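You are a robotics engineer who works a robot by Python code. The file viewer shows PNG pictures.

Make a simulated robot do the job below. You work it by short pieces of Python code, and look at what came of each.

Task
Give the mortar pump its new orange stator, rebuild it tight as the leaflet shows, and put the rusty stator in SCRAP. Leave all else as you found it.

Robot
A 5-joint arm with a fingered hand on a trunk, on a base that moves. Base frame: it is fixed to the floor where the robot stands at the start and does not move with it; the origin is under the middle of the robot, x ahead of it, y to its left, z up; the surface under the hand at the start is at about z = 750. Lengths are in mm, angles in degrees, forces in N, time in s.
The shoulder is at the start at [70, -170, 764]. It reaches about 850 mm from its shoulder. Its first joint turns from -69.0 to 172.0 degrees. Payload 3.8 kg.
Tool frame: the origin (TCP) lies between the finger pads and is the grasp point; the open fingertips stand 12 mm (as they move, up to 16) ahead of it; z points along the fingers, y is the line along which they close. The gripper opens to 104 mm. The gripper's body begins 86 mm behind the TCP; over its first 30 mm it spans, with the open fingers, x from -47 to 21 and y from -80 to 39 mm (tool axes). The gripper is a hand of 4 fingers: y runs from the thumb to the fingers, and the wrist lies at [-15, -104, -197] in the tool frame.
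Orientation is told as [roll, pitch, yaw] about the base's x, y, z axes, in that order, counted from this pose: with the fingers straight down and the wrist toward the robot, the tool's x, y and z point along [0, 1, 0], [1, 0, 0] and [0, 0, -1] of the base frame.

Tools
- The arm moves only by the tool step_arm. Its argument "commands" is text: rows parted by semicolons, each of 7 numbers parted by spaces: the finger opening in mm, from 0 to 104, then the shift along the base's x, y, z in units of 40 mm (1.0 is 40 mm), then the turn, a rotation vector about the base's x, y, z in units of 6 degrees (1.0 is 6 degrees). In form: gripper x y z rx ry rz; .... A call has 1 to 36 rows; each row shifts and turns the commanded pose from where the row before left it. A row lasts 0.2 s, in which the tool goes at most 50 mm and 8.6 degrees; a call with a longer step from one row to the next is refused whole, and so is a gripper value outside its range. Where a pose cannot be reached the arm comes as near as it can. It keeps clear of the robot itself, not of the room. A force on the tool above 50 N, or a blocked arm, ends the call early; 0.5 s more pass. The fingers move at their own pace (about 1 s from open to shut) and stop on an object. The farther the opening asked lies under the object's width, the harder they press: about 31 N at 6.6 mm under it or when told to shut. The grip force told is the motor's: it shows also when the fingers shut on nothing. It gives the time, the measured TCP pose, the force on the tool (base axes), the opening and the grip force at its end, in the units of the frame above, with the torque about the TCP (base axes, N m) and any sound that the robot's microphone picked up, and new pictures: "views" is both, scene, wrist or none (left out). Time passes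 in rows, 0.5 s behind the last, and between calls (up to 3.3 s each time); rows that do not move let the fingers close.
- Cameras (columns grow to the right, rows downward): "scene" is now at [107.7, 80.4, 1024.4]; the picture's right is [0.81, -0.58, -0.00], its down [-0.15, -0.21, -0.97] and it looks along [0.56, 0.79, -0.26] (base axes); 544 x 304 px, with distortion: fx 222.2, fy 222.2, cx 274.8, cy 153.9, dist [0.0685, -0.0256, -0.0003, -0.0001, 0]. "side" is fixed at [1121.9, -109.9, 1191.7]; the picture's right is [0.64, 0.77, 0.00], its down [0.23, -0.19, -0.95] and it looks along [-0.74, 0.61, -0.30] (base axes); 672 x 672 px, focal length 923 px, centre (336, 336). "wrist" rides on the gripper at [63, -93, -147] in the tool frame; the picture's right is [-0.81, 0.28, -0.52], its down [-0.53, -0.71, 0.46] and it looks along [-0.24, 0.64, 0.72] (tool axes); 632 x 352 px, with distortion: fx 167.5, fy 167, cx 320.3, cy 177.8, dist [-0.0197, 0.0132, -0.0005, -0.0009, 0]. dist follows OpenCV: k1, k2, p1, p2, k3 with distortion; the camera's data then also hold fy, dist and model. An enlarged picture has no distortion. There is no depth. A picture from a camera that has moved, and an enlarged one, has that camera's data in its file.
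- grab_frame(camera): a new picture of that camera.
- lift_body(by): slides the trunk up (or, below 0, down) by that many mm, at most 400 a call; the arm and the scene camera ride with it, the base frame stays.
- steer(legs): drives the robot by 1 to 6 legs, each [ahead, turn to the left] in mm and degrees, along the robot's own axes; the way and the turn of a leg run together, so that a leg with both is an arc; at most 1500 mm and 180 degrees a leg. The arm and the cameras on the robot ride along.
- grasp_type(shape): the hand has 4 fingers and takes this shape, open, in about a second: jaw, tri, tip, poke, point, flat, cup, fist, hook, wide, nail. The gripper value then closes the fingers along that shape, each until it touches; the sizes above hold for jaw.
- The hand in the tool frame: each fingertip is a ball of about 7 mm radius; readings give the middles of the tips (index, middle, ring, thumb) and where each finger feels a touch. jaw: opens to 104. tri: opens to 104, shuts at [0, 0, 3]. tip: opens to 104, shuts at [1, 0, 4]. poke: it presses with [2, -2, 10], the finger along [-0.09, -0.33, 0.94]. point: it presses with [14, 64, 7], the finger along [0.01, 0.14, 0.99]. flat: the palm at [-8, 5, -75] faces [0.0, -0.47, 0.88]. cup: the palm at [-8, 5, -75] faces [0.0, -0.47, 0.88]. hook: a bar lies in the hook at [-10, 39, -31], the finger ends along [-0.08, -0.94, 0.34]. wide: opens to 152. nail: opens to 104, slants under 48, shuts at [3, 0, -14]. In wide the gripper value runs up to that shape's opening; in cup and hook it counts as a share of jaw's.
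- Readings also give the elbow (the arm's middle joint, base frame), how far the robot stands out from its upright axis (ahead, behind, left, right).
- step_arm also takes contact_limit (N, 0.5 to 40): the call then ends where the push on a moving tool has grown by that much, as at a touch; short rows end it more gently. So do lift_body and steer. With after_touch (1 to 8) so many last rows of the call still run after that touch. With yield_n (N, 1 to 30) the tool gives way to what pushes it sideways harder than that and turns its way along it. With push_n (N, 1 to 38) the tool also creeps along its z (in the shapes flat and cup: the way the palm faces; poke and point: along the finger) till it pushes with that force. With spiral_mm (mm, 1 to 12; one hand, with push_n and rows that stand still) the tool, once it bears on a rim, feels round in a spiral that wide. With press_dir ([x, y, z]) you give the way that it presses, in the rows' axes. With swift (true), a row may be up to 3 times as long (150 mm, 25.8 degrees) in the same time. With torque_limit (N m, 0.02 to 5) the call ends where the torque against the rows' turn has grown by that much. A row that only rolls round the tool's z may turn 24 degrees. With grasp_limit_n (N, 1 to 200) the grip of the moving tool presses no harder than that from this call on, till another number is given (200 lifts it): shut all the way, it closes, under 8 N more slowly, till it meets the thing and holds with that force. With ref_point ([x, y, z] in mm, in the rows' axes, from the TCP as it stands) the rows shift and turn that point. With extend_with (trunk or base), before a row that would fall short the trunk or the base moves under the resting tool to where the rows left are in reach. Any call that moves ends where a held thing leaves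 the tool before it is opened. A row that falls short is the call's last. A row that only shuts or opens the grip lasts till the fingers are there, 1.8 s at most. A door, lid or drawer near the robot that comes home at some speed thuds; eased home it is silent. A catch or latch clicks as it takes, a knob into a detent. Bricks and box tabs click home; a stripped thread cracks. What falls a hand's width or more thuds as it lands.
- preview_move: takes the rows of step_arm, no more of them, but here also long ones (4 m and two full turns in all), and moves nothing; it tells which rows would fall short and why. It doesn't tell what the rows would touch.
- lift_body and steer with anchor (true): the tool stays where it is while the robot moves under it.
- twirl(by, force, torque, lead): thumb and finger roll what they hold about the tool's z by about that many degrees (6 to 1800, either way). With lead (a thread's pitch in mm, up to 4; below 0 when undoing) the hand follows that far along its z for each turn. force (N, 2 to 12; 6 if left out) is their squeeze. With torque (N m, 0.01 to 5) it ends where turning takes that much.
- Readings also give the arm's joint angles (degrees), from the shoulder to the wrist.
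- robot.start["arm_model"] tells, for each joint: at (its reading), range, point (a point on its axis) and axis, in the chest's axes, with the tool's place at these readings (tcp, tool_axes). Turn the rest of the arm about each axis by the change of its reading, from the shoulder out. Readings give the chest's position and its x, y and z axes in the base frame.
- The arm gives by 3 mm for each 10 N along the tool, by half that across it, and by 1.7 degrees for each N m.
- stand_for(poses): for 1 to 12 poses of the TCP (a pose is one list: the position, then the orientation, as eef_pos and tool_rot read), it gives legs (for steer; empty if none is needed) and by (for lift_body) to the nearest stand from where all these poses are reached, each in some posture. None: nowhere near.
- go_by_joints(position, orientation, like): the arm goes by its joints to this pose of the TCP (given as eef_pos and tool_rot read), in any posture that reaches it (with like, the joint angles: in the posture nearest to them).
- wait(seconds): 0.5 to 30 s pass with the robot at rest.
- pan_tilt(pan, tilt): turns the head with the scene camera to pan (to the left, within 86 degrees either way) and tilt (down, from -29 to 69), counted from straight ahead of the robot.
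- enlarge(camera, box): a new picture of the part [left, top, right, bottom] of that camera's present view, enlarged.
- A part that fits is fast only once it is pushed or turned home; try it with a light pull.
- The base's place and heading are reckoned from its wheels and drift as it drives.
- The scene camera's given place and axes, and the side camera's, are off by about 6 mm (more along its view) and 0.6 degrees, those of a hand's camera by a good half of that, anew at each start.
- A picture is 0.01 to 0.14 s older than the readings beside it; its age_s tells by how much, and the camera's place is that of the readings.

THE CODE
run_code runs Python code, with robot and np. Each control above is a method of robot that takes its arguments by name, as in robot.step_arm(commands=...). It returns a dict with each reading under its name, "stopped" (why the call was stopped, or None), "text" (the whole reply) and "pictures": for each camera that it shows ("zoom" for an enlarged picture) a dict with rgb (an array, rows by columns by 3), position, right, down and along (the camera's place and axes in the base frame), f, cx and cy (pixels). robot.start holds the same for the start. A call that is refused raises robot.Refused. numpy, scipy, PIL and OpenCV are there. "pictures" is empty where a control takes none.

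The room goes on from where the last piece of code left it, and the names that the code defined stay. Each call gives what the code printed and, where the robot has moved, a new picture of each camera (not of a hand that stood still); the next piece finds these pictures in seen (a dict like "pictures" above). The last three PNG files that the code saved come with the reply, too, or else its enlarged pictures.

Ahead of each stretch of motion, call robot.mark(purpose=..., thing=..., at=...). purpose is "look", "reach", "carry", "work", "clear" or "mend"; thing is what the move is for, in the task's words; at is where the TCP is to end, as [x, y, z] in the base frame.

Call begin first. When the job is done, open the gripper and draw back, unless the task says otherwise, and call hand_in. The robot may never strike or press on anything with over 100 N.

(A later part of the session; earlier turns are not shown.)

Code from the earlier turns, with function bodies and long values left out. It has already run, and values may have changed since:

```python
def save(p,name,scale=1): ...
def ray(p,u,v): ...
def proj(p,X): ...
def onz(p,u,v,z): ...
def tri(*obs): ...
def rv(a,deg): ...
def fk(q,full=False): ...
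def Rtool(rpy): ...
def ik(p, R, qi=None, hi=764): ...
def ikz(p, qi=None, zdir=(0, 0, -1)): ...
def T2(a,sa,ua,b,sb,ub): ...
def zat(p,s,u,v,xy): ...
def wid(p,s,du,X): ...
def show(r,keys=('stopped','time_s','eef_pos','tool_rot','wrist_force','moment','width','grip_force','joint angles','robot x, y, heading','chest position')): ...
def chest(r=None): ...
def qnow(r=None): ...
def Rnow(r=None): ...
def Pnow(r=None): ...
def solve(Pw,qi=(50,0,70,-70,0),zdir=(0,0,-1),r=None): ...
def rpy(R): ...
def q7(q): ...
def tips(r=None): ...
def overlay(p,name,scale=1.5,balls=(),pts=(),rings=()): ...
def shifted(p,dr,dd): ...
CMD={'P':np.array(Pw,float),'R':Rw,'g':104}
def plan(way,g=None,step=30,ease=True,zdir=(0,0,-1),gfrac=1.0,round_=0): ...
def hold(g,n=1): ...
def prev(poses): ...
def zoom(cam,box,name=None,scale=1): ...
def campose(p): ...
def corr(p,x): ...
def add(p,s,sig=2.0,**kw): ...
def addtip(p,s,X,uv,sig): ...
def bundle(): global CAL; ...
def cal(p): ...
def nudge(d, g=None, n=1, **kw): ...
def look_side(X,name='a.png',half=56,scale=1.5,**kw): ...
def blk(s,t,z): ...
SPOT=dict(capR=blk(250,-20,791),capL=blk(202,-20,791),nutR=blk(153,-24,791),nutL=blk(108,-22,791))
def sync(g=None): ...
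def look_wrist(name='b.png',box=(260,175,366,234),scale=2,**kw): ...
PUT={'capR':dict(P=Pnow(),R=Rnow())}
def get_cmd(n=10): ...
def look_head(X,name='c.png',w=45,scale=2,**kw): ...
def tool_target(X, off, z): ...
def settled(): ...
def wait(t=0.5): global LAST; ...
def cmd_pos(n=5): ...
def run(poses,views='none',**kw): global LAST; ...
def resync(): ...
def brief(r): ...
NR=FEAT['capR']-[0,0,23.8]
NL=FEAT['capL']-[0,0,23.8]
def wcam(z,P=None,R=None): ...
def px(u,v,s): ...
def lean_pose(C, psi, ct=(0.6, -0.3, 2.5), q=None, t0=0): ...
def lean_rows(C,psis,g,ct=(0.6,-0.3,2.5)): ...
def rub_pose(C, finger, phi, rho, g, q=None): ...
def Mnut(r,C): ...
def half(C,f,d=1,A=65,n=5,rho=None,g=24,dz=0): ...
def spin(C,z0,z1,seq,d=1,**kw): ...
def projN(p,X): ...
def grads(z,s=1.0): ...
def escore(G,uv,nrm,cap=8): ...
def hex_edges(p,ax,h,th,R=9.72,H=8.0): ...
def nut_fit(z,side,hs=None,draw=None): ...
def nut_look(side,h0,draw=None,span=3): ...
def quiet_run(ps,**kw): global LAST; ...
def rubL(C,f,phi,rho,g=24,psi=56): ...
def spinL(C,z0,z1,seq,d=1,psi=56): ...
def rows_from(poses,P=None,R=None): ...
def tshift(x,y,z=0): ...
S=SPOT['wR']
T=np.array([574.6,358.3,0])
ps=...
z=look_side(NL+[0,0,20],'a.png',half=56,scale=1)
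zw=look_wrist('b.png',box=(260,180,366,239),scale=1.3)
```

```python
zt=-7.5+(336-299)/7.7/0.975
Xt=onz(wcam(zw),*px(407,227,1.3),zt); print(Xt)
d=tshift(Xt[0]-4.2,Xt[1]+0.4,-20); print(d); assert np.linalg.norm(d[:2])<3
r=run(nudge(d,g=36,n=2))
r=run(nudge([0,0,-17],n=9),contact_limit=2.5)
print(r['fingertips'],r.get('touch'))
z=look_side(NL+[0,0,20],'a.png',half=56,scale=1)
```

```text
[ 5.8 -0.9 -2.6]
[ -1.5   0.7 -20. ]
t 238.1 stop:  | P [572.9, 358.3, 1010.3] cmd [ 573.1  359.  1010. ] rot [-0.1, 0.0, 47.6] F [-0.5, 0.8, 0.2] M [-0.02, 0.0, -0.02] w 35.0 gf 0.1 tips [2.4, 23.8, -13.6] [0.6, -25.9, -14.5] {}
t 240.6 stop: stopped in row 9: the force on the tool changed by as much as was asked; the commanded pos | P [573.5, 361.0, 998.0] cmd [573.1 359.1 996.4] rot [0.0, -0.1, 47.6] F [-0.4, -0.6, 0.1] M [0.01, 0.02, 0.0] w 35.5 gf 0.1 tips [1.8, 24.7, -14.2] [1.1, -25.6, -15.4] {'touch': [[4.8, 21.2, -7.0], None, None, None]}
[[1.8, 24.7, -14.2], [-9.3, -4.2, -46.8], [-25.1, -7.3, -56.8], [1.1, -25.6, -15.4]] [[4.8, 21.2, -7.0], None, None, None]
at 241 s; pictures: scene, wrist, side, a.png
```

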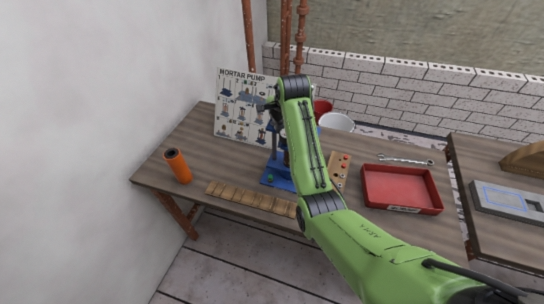

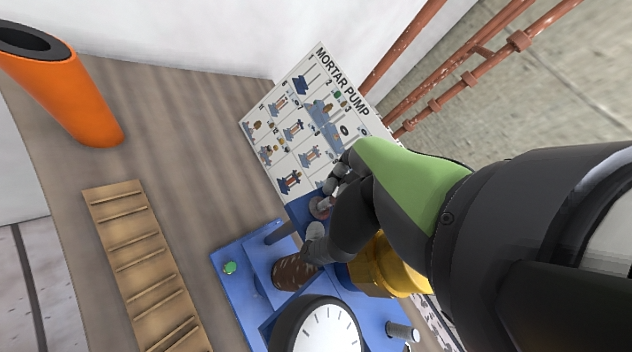

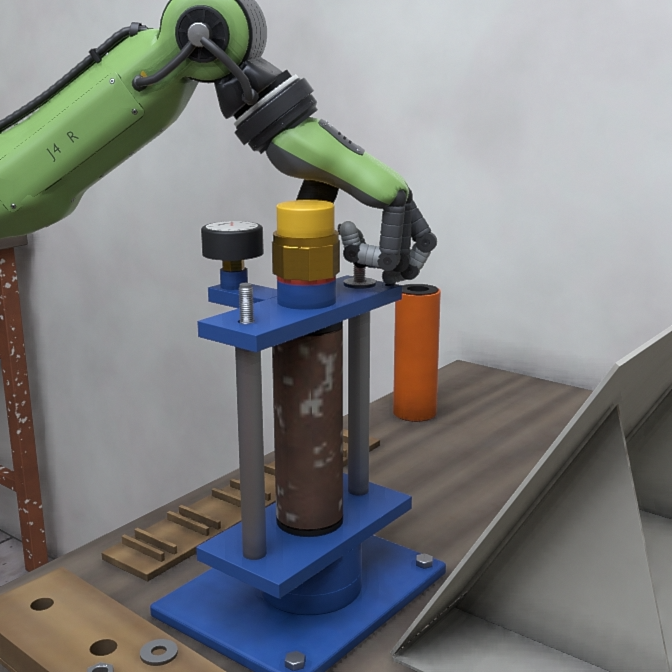

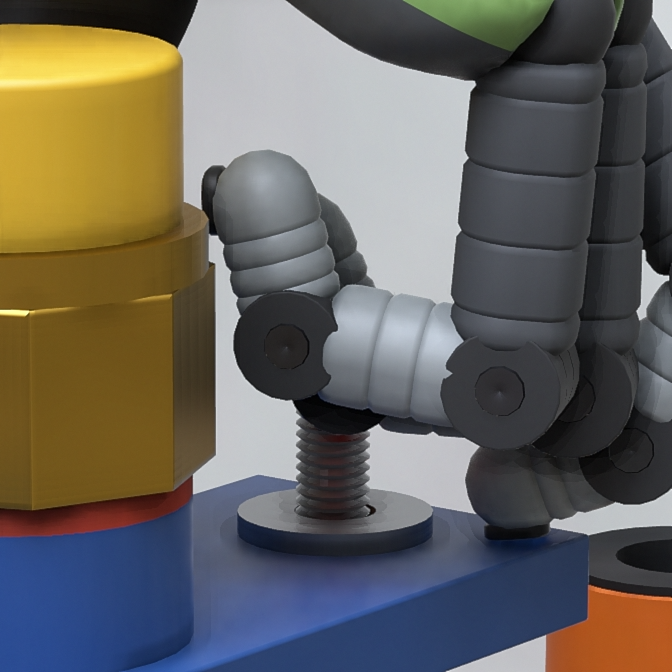

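```python
robot.mark(purpose='work',thing='washer on the left tie rod',at=[573,359,1030])
r=run(hold(0),grasp_limit_n=5,push_n=3)
r=run(nudge([0,0,8],n=2))
z=look_side(NL+[0,0,10],'a.png',half=56,scale=1)
assert r['width']>12
r=run(nudge([0,0,26],n=4))
z=look_side(NL+[0,0,20],'b.png',half=56,scale=1); zw=look_wrist('c.png',box=(280,180,356,222),scale=1.2); VWL={'side':z,'wrist':zw,'cmd':CMD['P'].copy()}
```

```text
t 242.6 stop:  | P [573.7, 361.2, 998.4] cmd [572.2 359.6 995.4] rot [-0.1, -0.1, 47.5] F [1.8, 1.0, 2.7] M [0.04, -0.01, -0.01] w 19.1 gf 4.9 tips [2.5, 17.3, -12.9] [2.5, -19.1, -14.4] {'touch': [[4.9, 11.9, -7.5], None, None, [-0.2, -13.7, -8.3]]}
t 243.5 stop:  | P [571.7, 359.1, 1005.2] cmd [ 572.2  359.6 1003.4] rot [-0.1, 0.0, 47.5] F [0.2, 0.1, -0.3] M [0.0, 0.0, 0.02] w 18.3 gf 4.4 tips [2.8, 16.5, -13.1] [3.3, -17.3, -15.2] {'touch': [[3.6, 12.3, -7.2], None, None, [0.3, -12.9, -6.3]]}
t 244.8 stop:  | P [572.6, 361.0, 1029.3] cmd [ 572.2  359.6 1029.4] rot [0.0, 0.0, 47.5] F [0.3, 0.5, 0.4] M [0.0, 0.0, -0.03] w 17.9 gf 5.2 tips [2.8, 16.5, -13.1] [3.3, -17.3, -15.2] {'touch': [[3.3, 11.9, -6.5], None, None, [-0.1, -13.5, -7.8]]}
at 245 s; pictures: scene, wrist, side, a.png, b.png, c.png
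```

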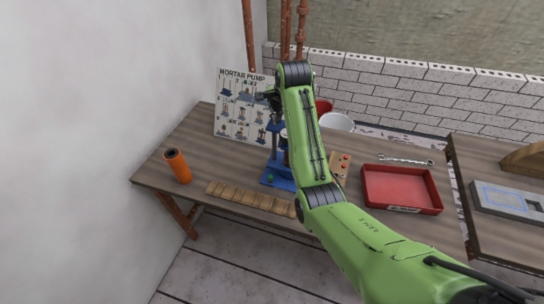

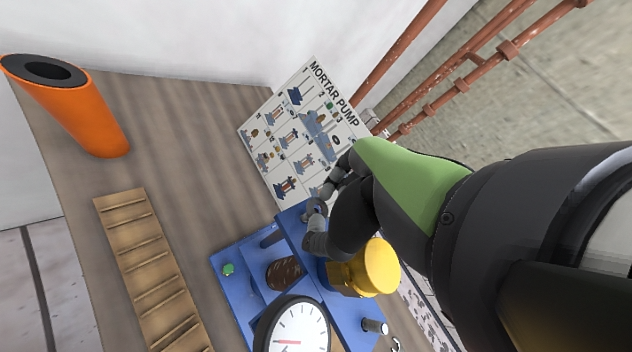

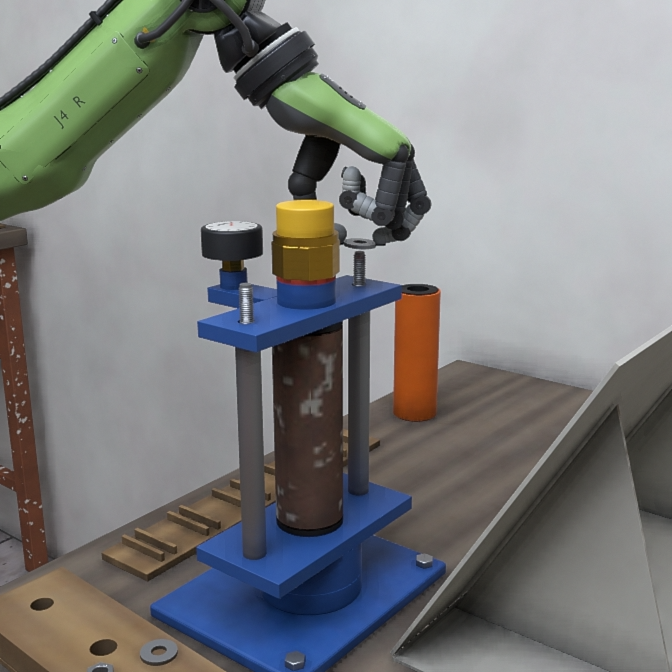

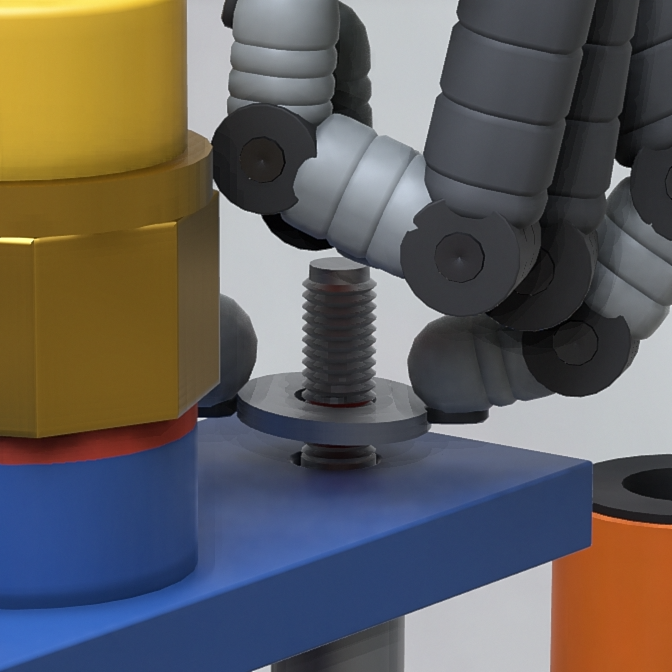

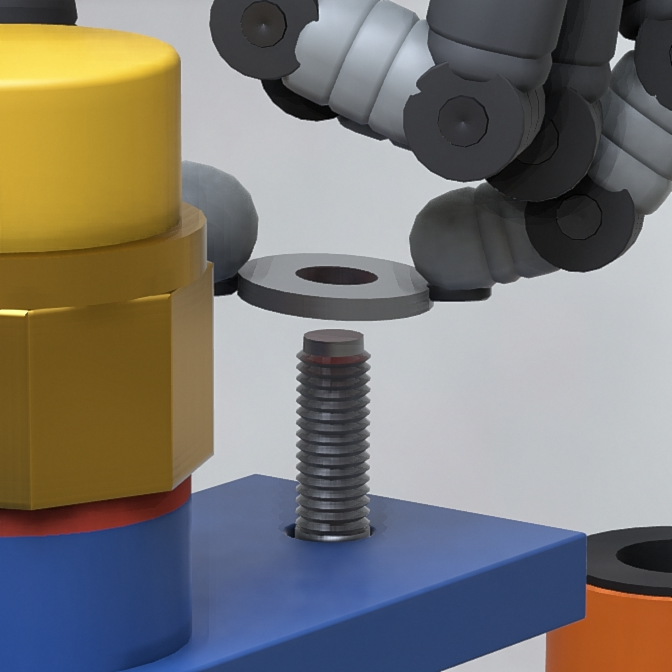

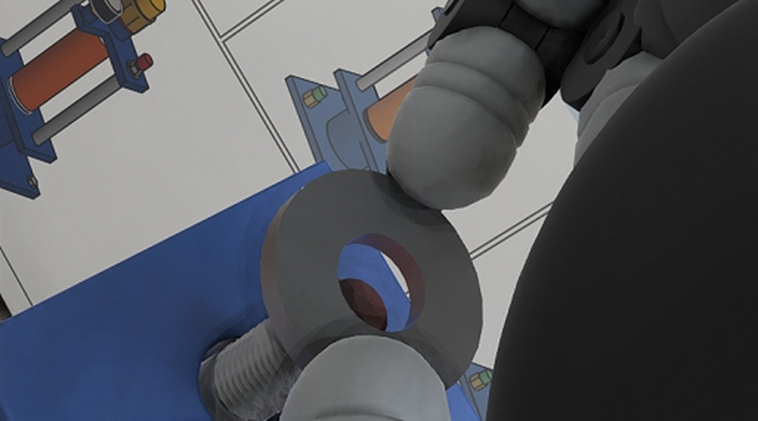

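```python
SPOT['wL']=blk(192,19,774); S=SPOT['wL']
robot.mark(purpose='carry',thing='washer of the left tie rod',at=S.round().tolist())
ps=plan([CMD['P']+[0,0,42],[578,335,1096],[610,235,1096],[655,130,1020],S+[0,-28,90],S+[0,-20,35],S+[0,0,22],S+[0,0,7]],step=36,round_=40)
r=run(ps)
r=run(nudge([0,0,-12],n=9),contact_limit=2.0); print(r.get('touch'))
z=look_wrist('b.png',box=(250,165,386,241),scale=1)
```

```text
t 249.4 stop:  | P [686.4, 157.7, 781.0] cmd [686.6 156.9 781. ] rot [-0.2, 0.3, 14.0] F [-0.6, 0.6, 0.0] M [0.03, -0.01, 0.01] w 18.0 gf 4.8 tips [3.2, 15.6, -14.2] [2.9, -19.2, -14.2] {'touch': [[-0.7, 11.0, -7.2], None, None, [0.4, -13.0, -6.8]]}
t 251.5 stop: stopped in row 8: the force on the tool changed by as much as was asked; the commanded pos | P [686.6, 158.5, 775.3] cmd [686.5 156.9 773.6] rot [0.0, 0.3, 14.3] F [0.1, 0.7, 0.8] M [-0.03, -0.04, -0.03] w 17.8 gf 4.3 tips [2.5, 15.9, -12.7] [1.7, -18.0, -14.7] {'touch': [[0.2, 11.2, -7.9], None, None, [-0.1, -13.2, -6.3]]}
[[0.2, 11.2, -7.9], None, None, [-0.1, -13.2, -6.3]]
at 252 s; pictures: scene, wrist, side, b.png
```

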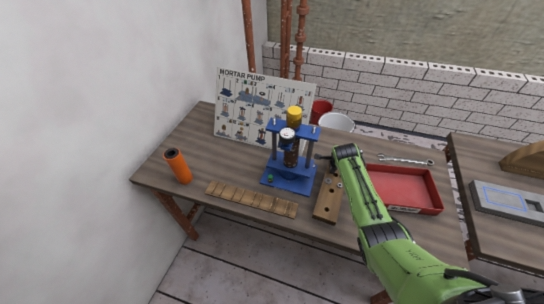

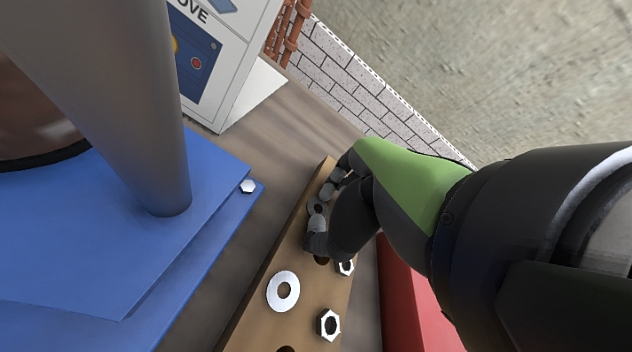

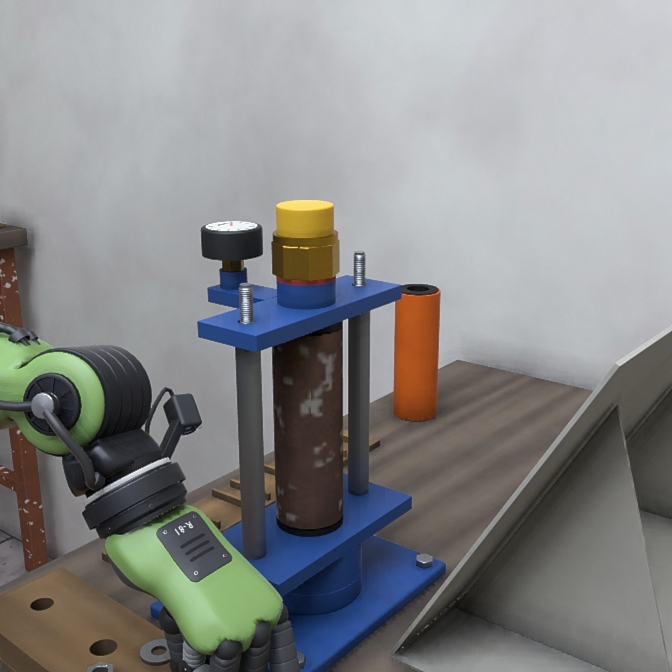

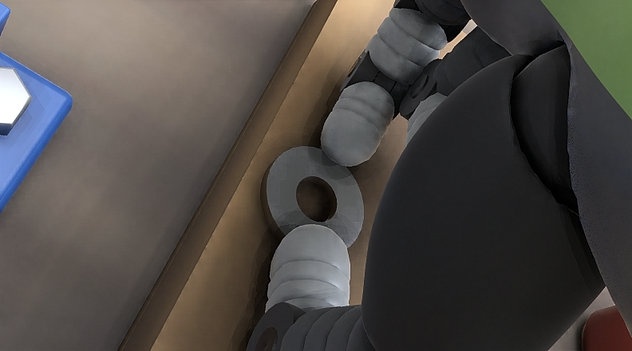

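```python
PUT['wL']=dict(cmd=CMD['P'].copy(),P=Pnow(),R=Rnow())
robot.mark(purpose='clear',thing='washer of the left tie rod',at=(CMD['P']+[0,-28,90]).round().tolist())
r=run(hold(33)+plan([CMD['P']+[0,0,22],CMD['P']+[0,-22,36],CMD['P']+[-4,-30,100]],g=33,step=30,round_=15))
PUT['wL']['view']=look_wrist('c.png',box=(190,150,350,310),scale=1)
PC=np.array([585.9,298.3,0])
robot.mark(purpose='reach',thing='top flange',at=[587,296,1040])
LAST=robot.grasp_type(shape='jaw'); CMD['g']=104; brief(LAST)
G=tool_target(PC,(-2.5,-0.4),1040); print(G)
ps=plan([[655,130,1040],[605,235,1125],G+[0,0,80],G+[0,0,48]],g=62,step=38,round_=45)
r=run(ps); print(r['fingertips'])
z=look_side(PC+[0,0,1070],'a.png',half=84,scale=1.2); zw=look_wrist('b.png',box=(240,160,386,242),scale=1.4)
```

```text
t 254.0 stop:  | P [684.4, 126.4, 873.2] cmd [682.5 126.9 873.6] rot [-0.3, -0.1, 4.7] F [0.1, -0.3, 0.2] M [-0.02, 0.02, -0.02] w 32.7 gf 0.0 tips [2.0, 23.8, -13.3] [2.0, -25.7, -15.3] {}
t 254.9 stop:  | P [684.5, 126.4, 873.1] cmd [682.5 126.9 873.6] rot [-0.3, -0.1, 4.7] F [0.1, -0.6, 0.4] M [-0.02, -0.03, -0.01] w 95.7 gf 0.1 tips [5.6, 56.5, 3.8] [1.9, -58.0, 2.5] {}
[ 584.7  300.5 1040. ]
t 258.6 stop:  | P [584.8, 300.3, 1088.3] cmd [ 584.7  300.5 1088. ] rot [-0.1, -0.2, 38.4] F [0.0, 0.2, -0.2] M [0.0, 0.0, 0.0] w 62.8 gf 0.0 tips [6.7, 37.9, 4.0] [0.5, -38.2, 2.9] {}
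[[6.7, 37.9, 4.0], [-11.6, 39.2, 4.0], [-28.2, 39.6, 0.7], [0.5, -38.2, 2.9]]
at 259 s; pictures: scene, wrist, side, c.png, a.png, b.png
```

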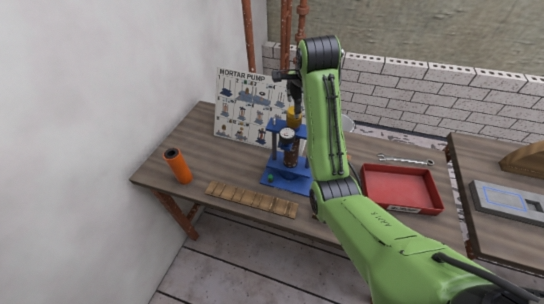

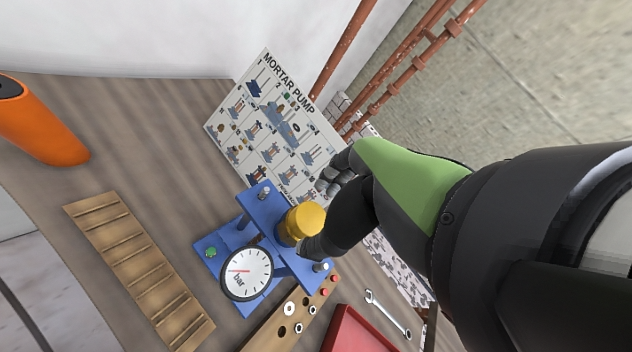

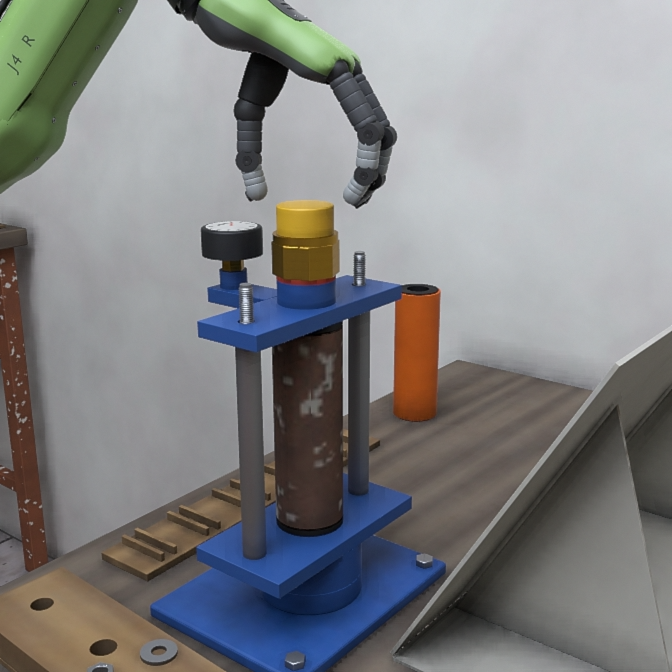

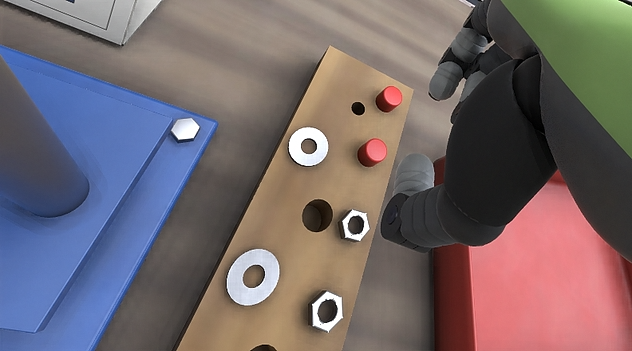

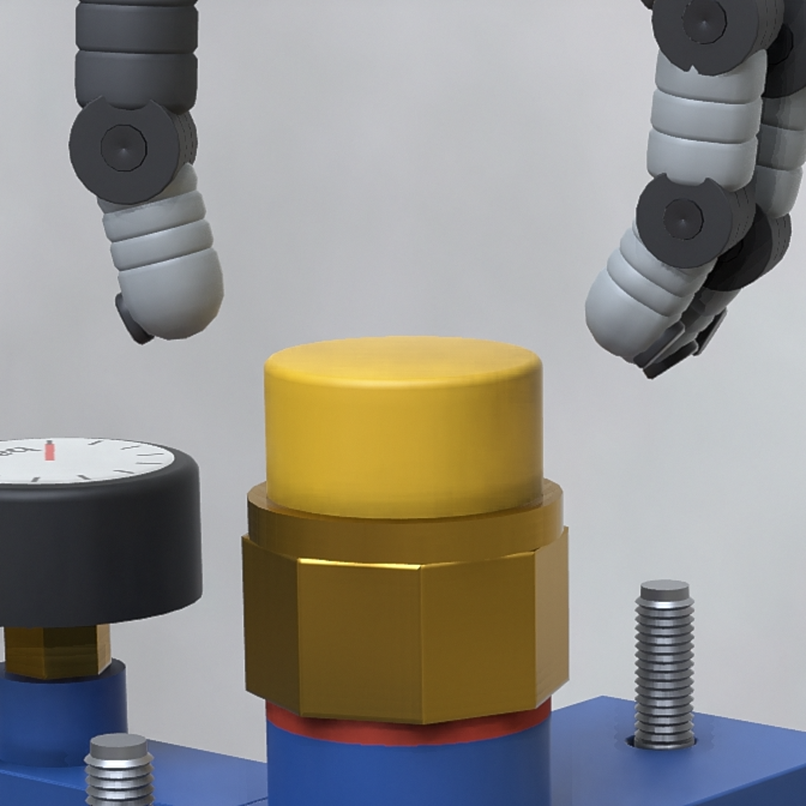

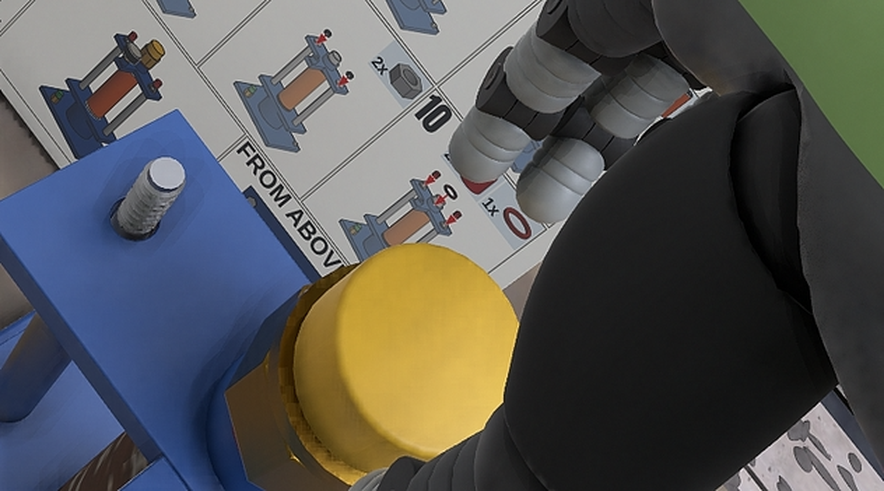

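```python
r=run(nudge([0,0,-47.5],g=61,n=4),contact_limit=5)
r=run(hold(0),grasp_limit_n=26); print(r['fingertips'])
GF={'cmd':CMD['P'].copy(),'R':Rnow(),'wrist':look_wrist(None,box=(150,130,400,290))}
z=look_side(PC+[0,0,1030],'a.png',half=112,scale=1.2)
robot.mark(purpose='work',thing='top flange',at=[585,300,1090])
r=run(nudge([0,0,8],n=4),contact_limit=25); print(r['fingertips'])
z=look_side(PC+[0,0,1030],'b.png',half=112,scale=1.2)
```

```text
t 261.0 stop:  | P [585.7, 299.4, 1041.5] cmd [ 584.7  300.5 1040.5] rot [-0.2, -0.1, 38.4] F [0.1, -0.8, 0.1] M [0.0, 0.04, 0.01] w 62.8 gf 0.2 tips [6.7, 37.9, 4.0] [0.5, -38.2, 2.9] {}
t 262.3 stop:  | P [585.7, 299.5, 1041.5] cmd [ 584.7  300.5 1040.5] rot [-0.1, -0.1, 38.5] F [-0.3, -0.3, -0.4] M [0.01, -0.01, 0.02] w 41.9 gf 25.8 tips [6.1, 27.1, 3.9] [0.0, -29.5, 2.9] {'mean force': [0.01, 0.12, 0.28], 'touch': [[4.3, 22.9, 3.6], [-10.1, 22.1, 4.0], None, [-1.4, -24.7, 3.3]]}
[[6.1, 27.1, 3.9], [-11.0, 26.7, 3.6], [-26.7, 22.3, -0.4], [0.0, -29.5, 2.9]]
t 263.4 stop:  | P [584.7, 300.8, 1043.0] cmd [ 584.7  300.5 1048.5] rot [-0.1, 0.1, 38.5] F [-1.8, -0.1, -13.6] M [0.05, -0.04, 0.01] w 35.1 gf 26.1 tips [6.1, 27.1, 3.9] [-0.4, -28.9, 3.3] {'touch': [[5.5, 23.0, 3.6], [-10.7, 22.4, 2.6], None, [0.0, -24.9, 2.7]]}
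[[6.1, 27.1, 3.9], [-11.0, 26.7, 3.6], [-27.0, 19.5, 0.2], [-0.4, -28.9, 3.3]]
at 263 s; pictures: scene, wrist, side, a.png, b.png
```

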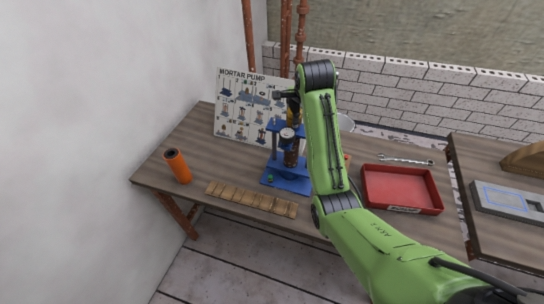

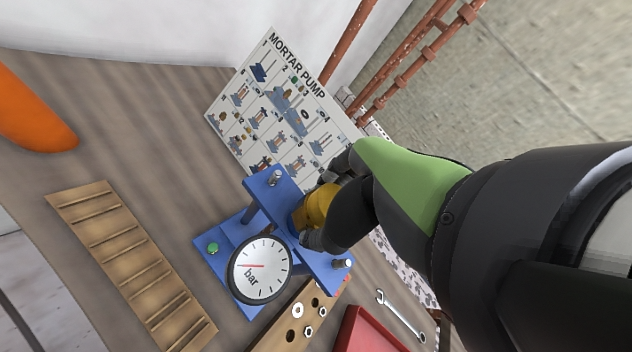

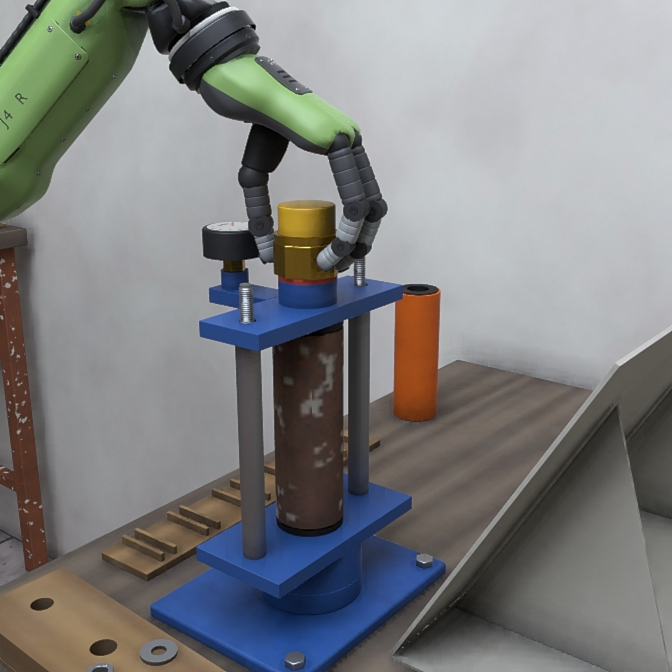

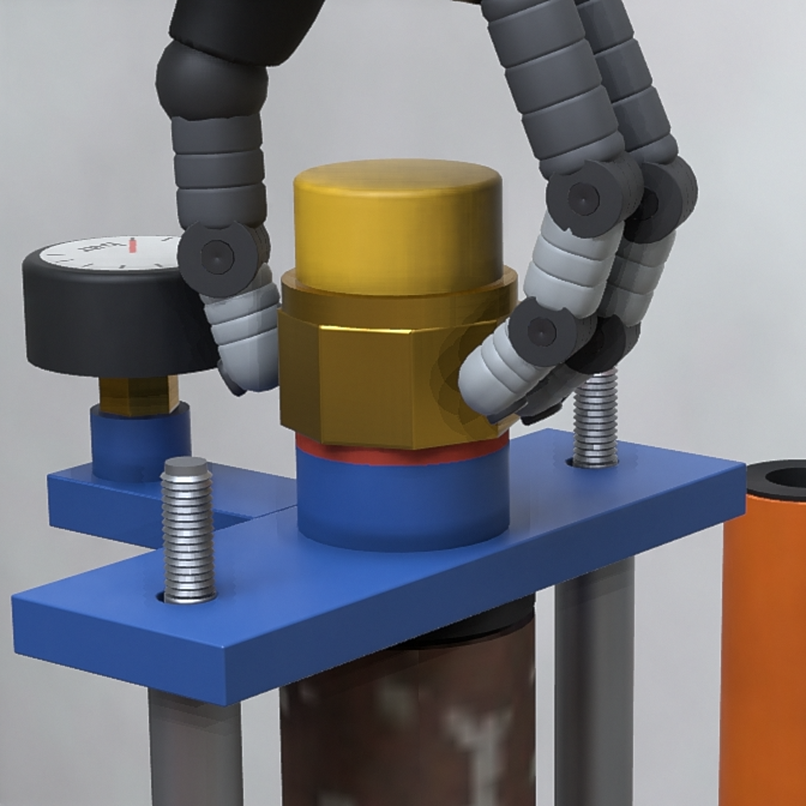

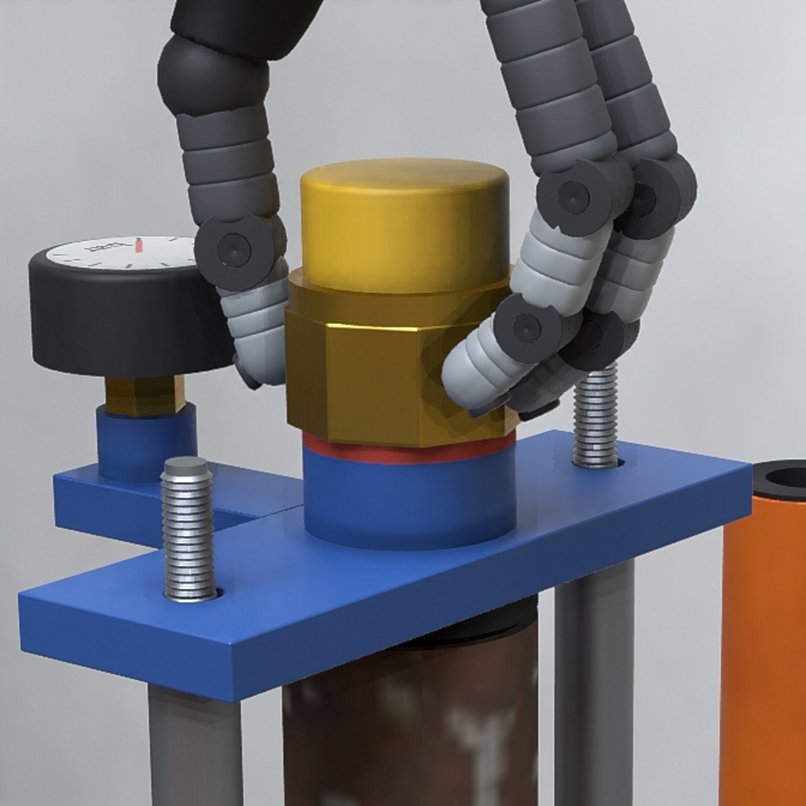

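```python
r=run(nudge([0,0,6],n=3),contact_limit=20,grasp_limit_n=31); print(r['fingertips'])
z=look_side(PC+[0,0,1030],'b.png',half=112,scale=1.2)
```

```text
t 264.6 stop:  | P [585.3, 300.1, 1053.1] cmd [ 584.7  300.5 1054.5] rot [-0.1, 0.2, 38.5] F [-2.7, 0.0, -15.8] M [0.04, -0.04, -0.01] w 33.5 gf 31.0 tips [5.7, 26.5, 4.9] [0.1, -29.6, 3.2] {'touch': [[4.9, 21.8, 4.5], [-9.3, 22.3, 3.7], None, [-1.0, -25.5, 2.4]]}
[[5.7, 26.5, 4.9], [-11.0, 26.7, 3.6], [-27.0, 19.5, 0.2], [0.1, -29.6, 3.2]]
at 265 s; pictures: scene, wrist, side, b.png
```

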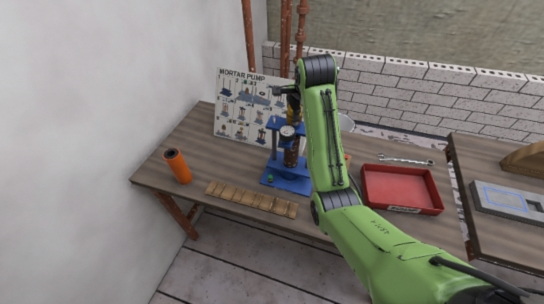

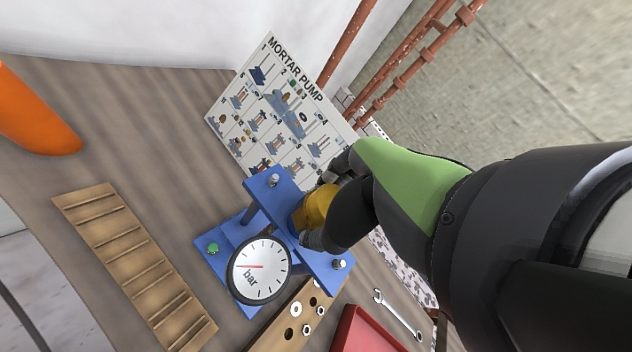

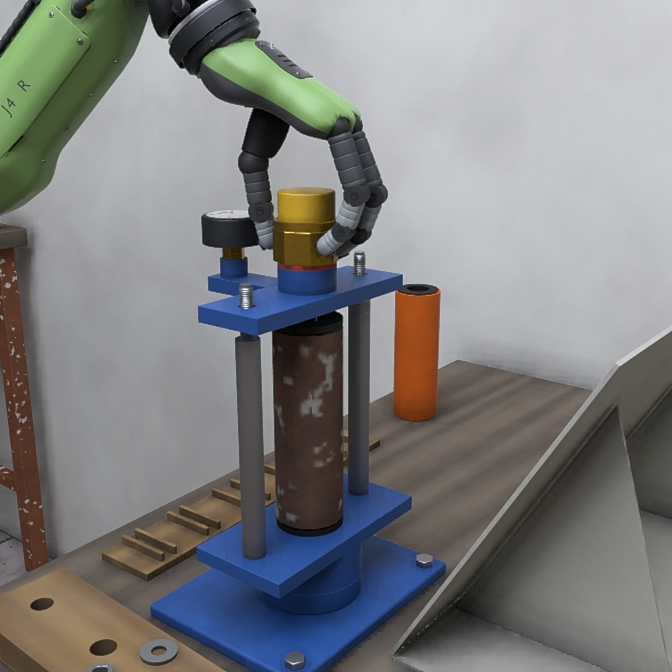

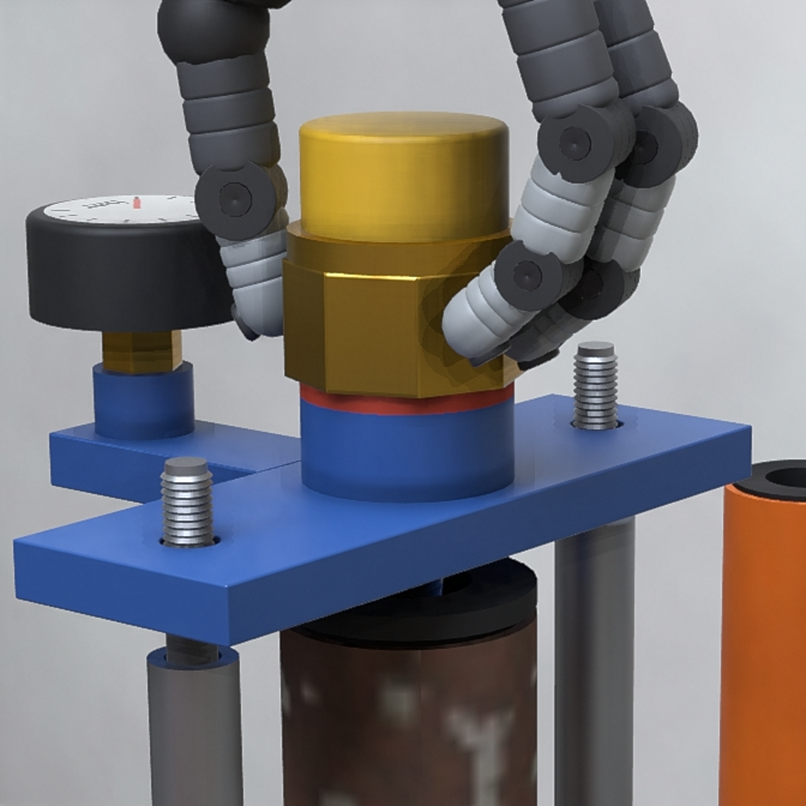

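```python
r=run(nudge([-0.8,0,42],n=8),contact_limit=12); print(r['fingertips'])
z=look_side(PC+[0,0,1040],'b.png',half=125,scale=1.4); GF['up']={'side':z,'cmd':CMD['P'].copy(),'wrist':look_wrist('c.png',box=(210,140,390,300),scale=1.6)}
```

```text
t 267.5 stop:  | P [583.8, 300.9, 1098.4] cmd [ 583.9  300.5 1096.5] rot [0.0, 0.2, 38.6] F [0.0, 0.1, -15.1] M [0.1, -0.16, 0.0] w 33.5 gf 30.9 tips [5.7, 26.5, 4.9] [0.3, -29.3, 2.5] {'touch': [[5.3, 21.9, 3.8], [-10.3, 23.2, 4.2], None, [-1.7, -25.1, 3.7]]}
[[5.7, 26.5, 4.9], [-11.0, 26.7, 3.6], [-27.0, 19.5, 0.2], [0.3, -29.3, 2.5]]
at 268 s; pictures: scene, wrist, side, b.png, c.png
```

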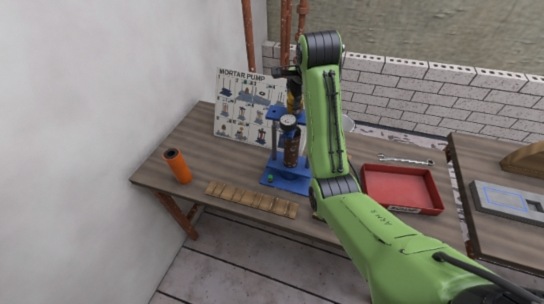

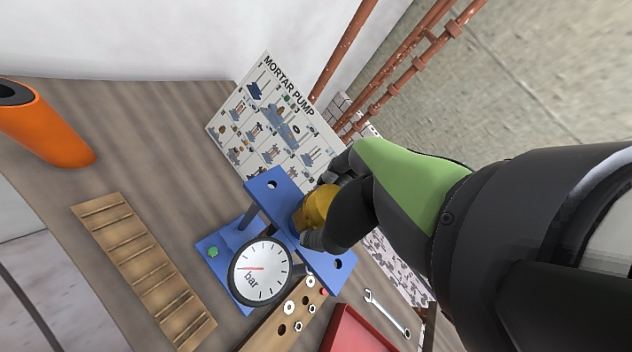

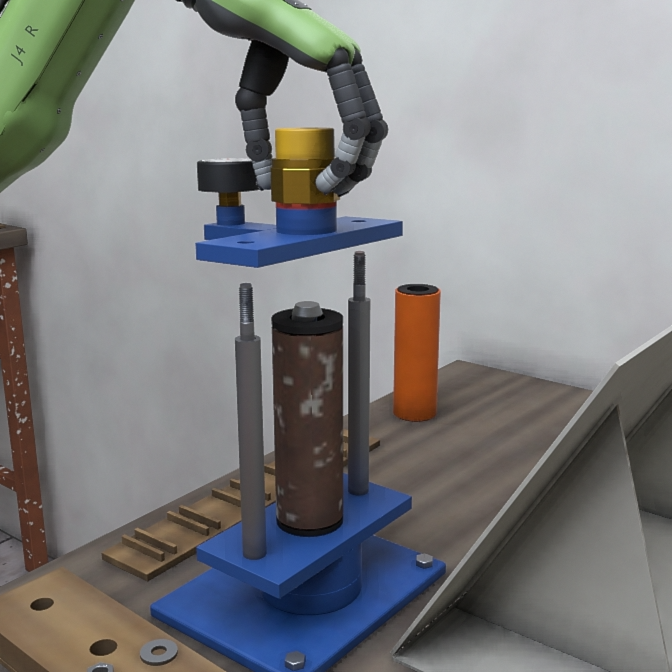

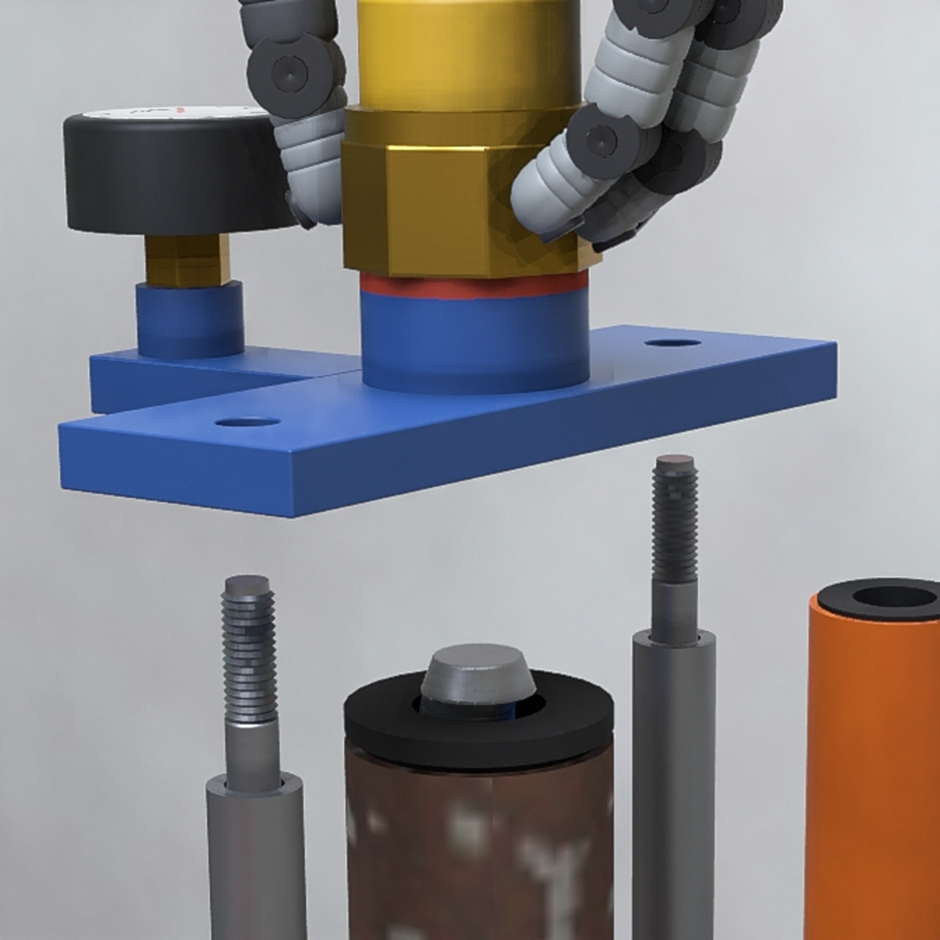

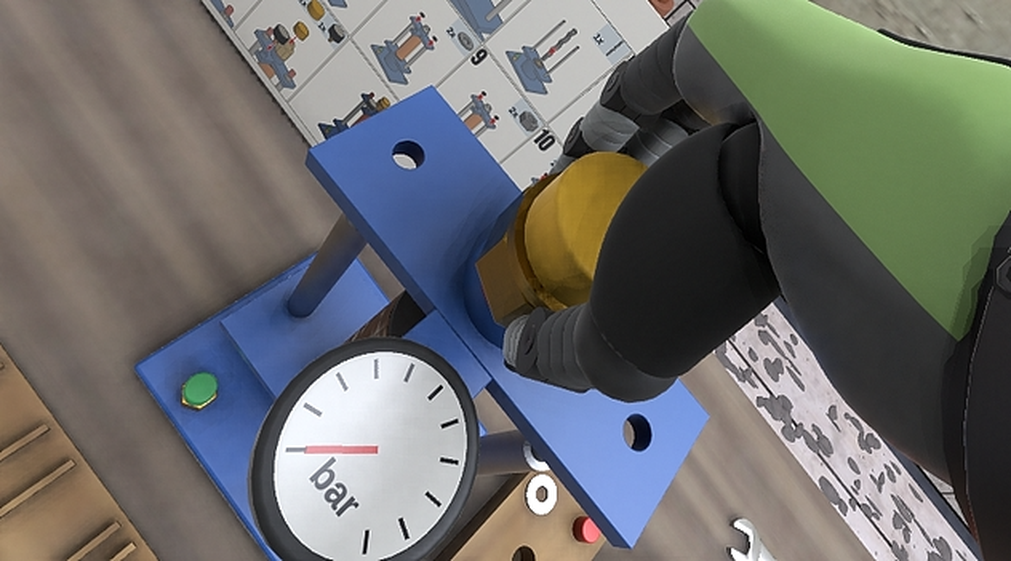

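```python
Rg=CMD['R'].copy(); Pg=GF['cmd']
nh=np.array([.973,.229,0]); uh=np.array([-.229,.973,0]); PC0=np.array([585.9,298.3,993.])
FLP=[PC0+a*nh+b*uh for a in np.linspace(-27.5,27.5,4) for b in np.linspace(-85,85,12)]+[PC0+a*nh+b*uh for a in (-50,-75,-99) for b in (-24,0,24)]
FLT=np.array([Rg.T@(X-Pg) for X in FLP])
def flange_clear(ps):
    out=[]
    for P_,R_,g in ps:
        W=P_+FLT@R_.T; dmin=1e9
        for c_,rad,top in ((np.array([600.2,235.5]),9,1032),(np.array([571.4,362]),9,1032),(PC0[:2],25,1005)):
            dh=np.maximum(np.linalg.norm(W[:,:2]-c_,axis=1)-rad,0); dv=np.maximum(W[:,2]-6-top,0); dmin=min(dmin,np.hypot(dh,dv).min())
        rel=W-PC0; dn=np.maximum(abs(rel@nh)-36,0); du=np.maximum(abs(rel@uh)-86,0); dv=np.maximum(W[:,2]-6-820,0)
        out.append((round(dmin),round(np.sqrt(dn**2+du**2+dv**2).min())))
    return out
for xy in ((600,200),(620,200),(620,150),(650,150),(650,110),(600,100),(570,100),(546,100)):
    zs_=[z_ for z_ in range(900,1130,10) if solve([*xy,z_])[2]<0.3 and solve([*xy,z_])[0][3]>-113.5]; print(xy,max(zs_),end='; ')
SPOT['fl']=np.array([545,99,829.])
ps=plan([CMD['P']+[2,-10,10],[635,200,1104],[655,120,1080],[610,98,985],[547,97,900],SPOT['fl']+[0,0,14]],step=26,round_=40); print(len(ps),flange_clear(ps)); prev(ps)
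```

```text
(600, 200) 1080; (620, 200) 1100; (620, 150) 1060; (650, 150) 1090; (650, 110) 1060; (600, 100) 1020; (570, 100) 1000; (546, 100) 1000; 24 [(16, 228), (20, 232), (21, 233), (20, 232), (20, 232), (20, 232), (19, 231), (17, 228), (20, 223), (33, 215), (47, 200), (58, 175), (53, 149), (47, 123), (43, 99), (44, 78), (50, 58), (54, 45), (55, 35), (56, 30), (55, 29), (54, 30), (54, 29), (53, 28)]
every row is in reach
fingertips at the last pose, as now bent (base frame): [[569.0, 111.0, 839.0], [574.0, 95.0, 839.0], [571.0, 78.0, 843.0], [517.0, 92.0, 840.0]]
at 268 s; pictures: scene, wrist, side
```

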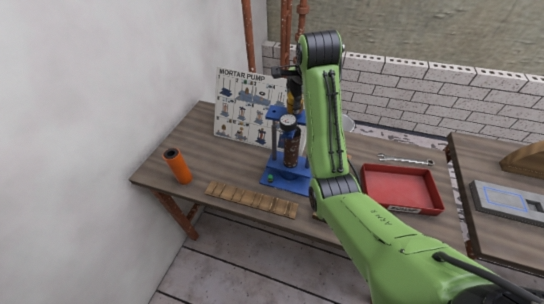

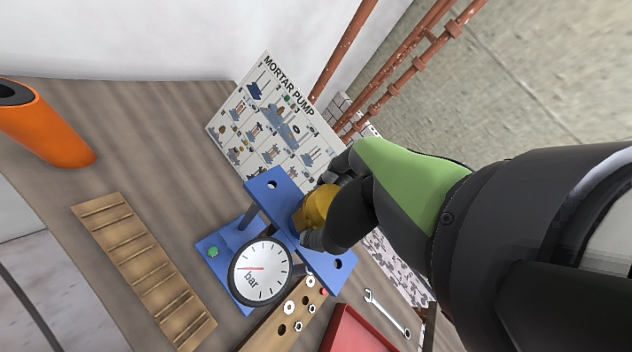

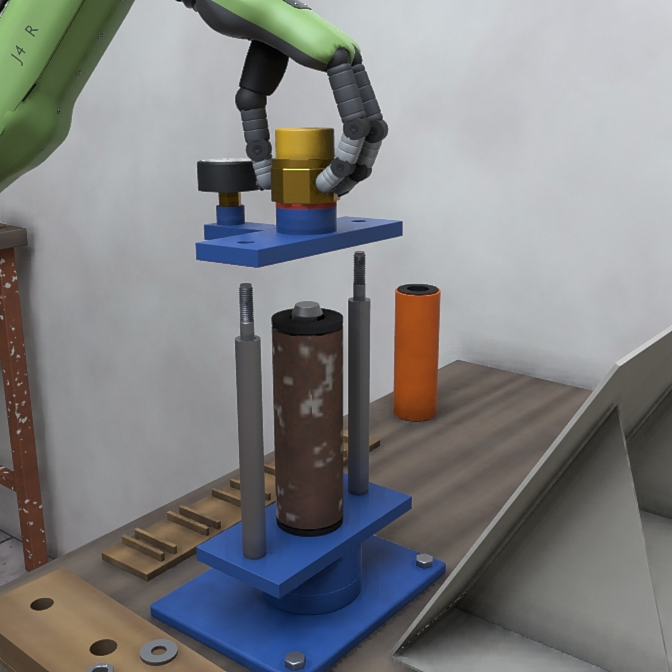

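```python
robot.mark(purpose='carry',thing='top flange',at=SPOT['fl'].round().tolist())
FLWAY=[[640,200,1104],[665,125,1075],[612,98,980],[547,98,900]]
ps=plan([CMD['P']+[2,-10,10]]+FLWAY+[SPOT['fl']+[0,0,14]],step=24,round_=40); print(min(c[0] for c in flange_clear(ps)))
r=run(ps); print(r['fingertips'])
zw=look_wrist('c.png',box=(210,140,390,300),scale=1.4); z=zoom('side',[0,470,202,672],'a.png',1)
```

```text
16
t 274.0 stop:  | P [546.7, 99.4, 844.3] cmd [545.  99. 843.] rot [0.1, 0.1, 14.0] F [0.1, -0.1, -15.5] M [0.03, -0.15, -0.02] w 32.9 gf 30.5 tips [5.7, 26.5, 4.9] [1.3, -29.1, 3.4] {'touch': [[5.0, 23.4, 4.1], [-9.8, 22.3, 4.5], None, [0.1, -24.7, 3.2]]}
[[5.7, 26.5, 4.9], [-11.0, 26.7, 3.6], [-27.0, 19.5, 0.2], [1.3, -29.1, 3.4]]
at 274 s; pictures: scene, wrist, side, c.png, a.png
```

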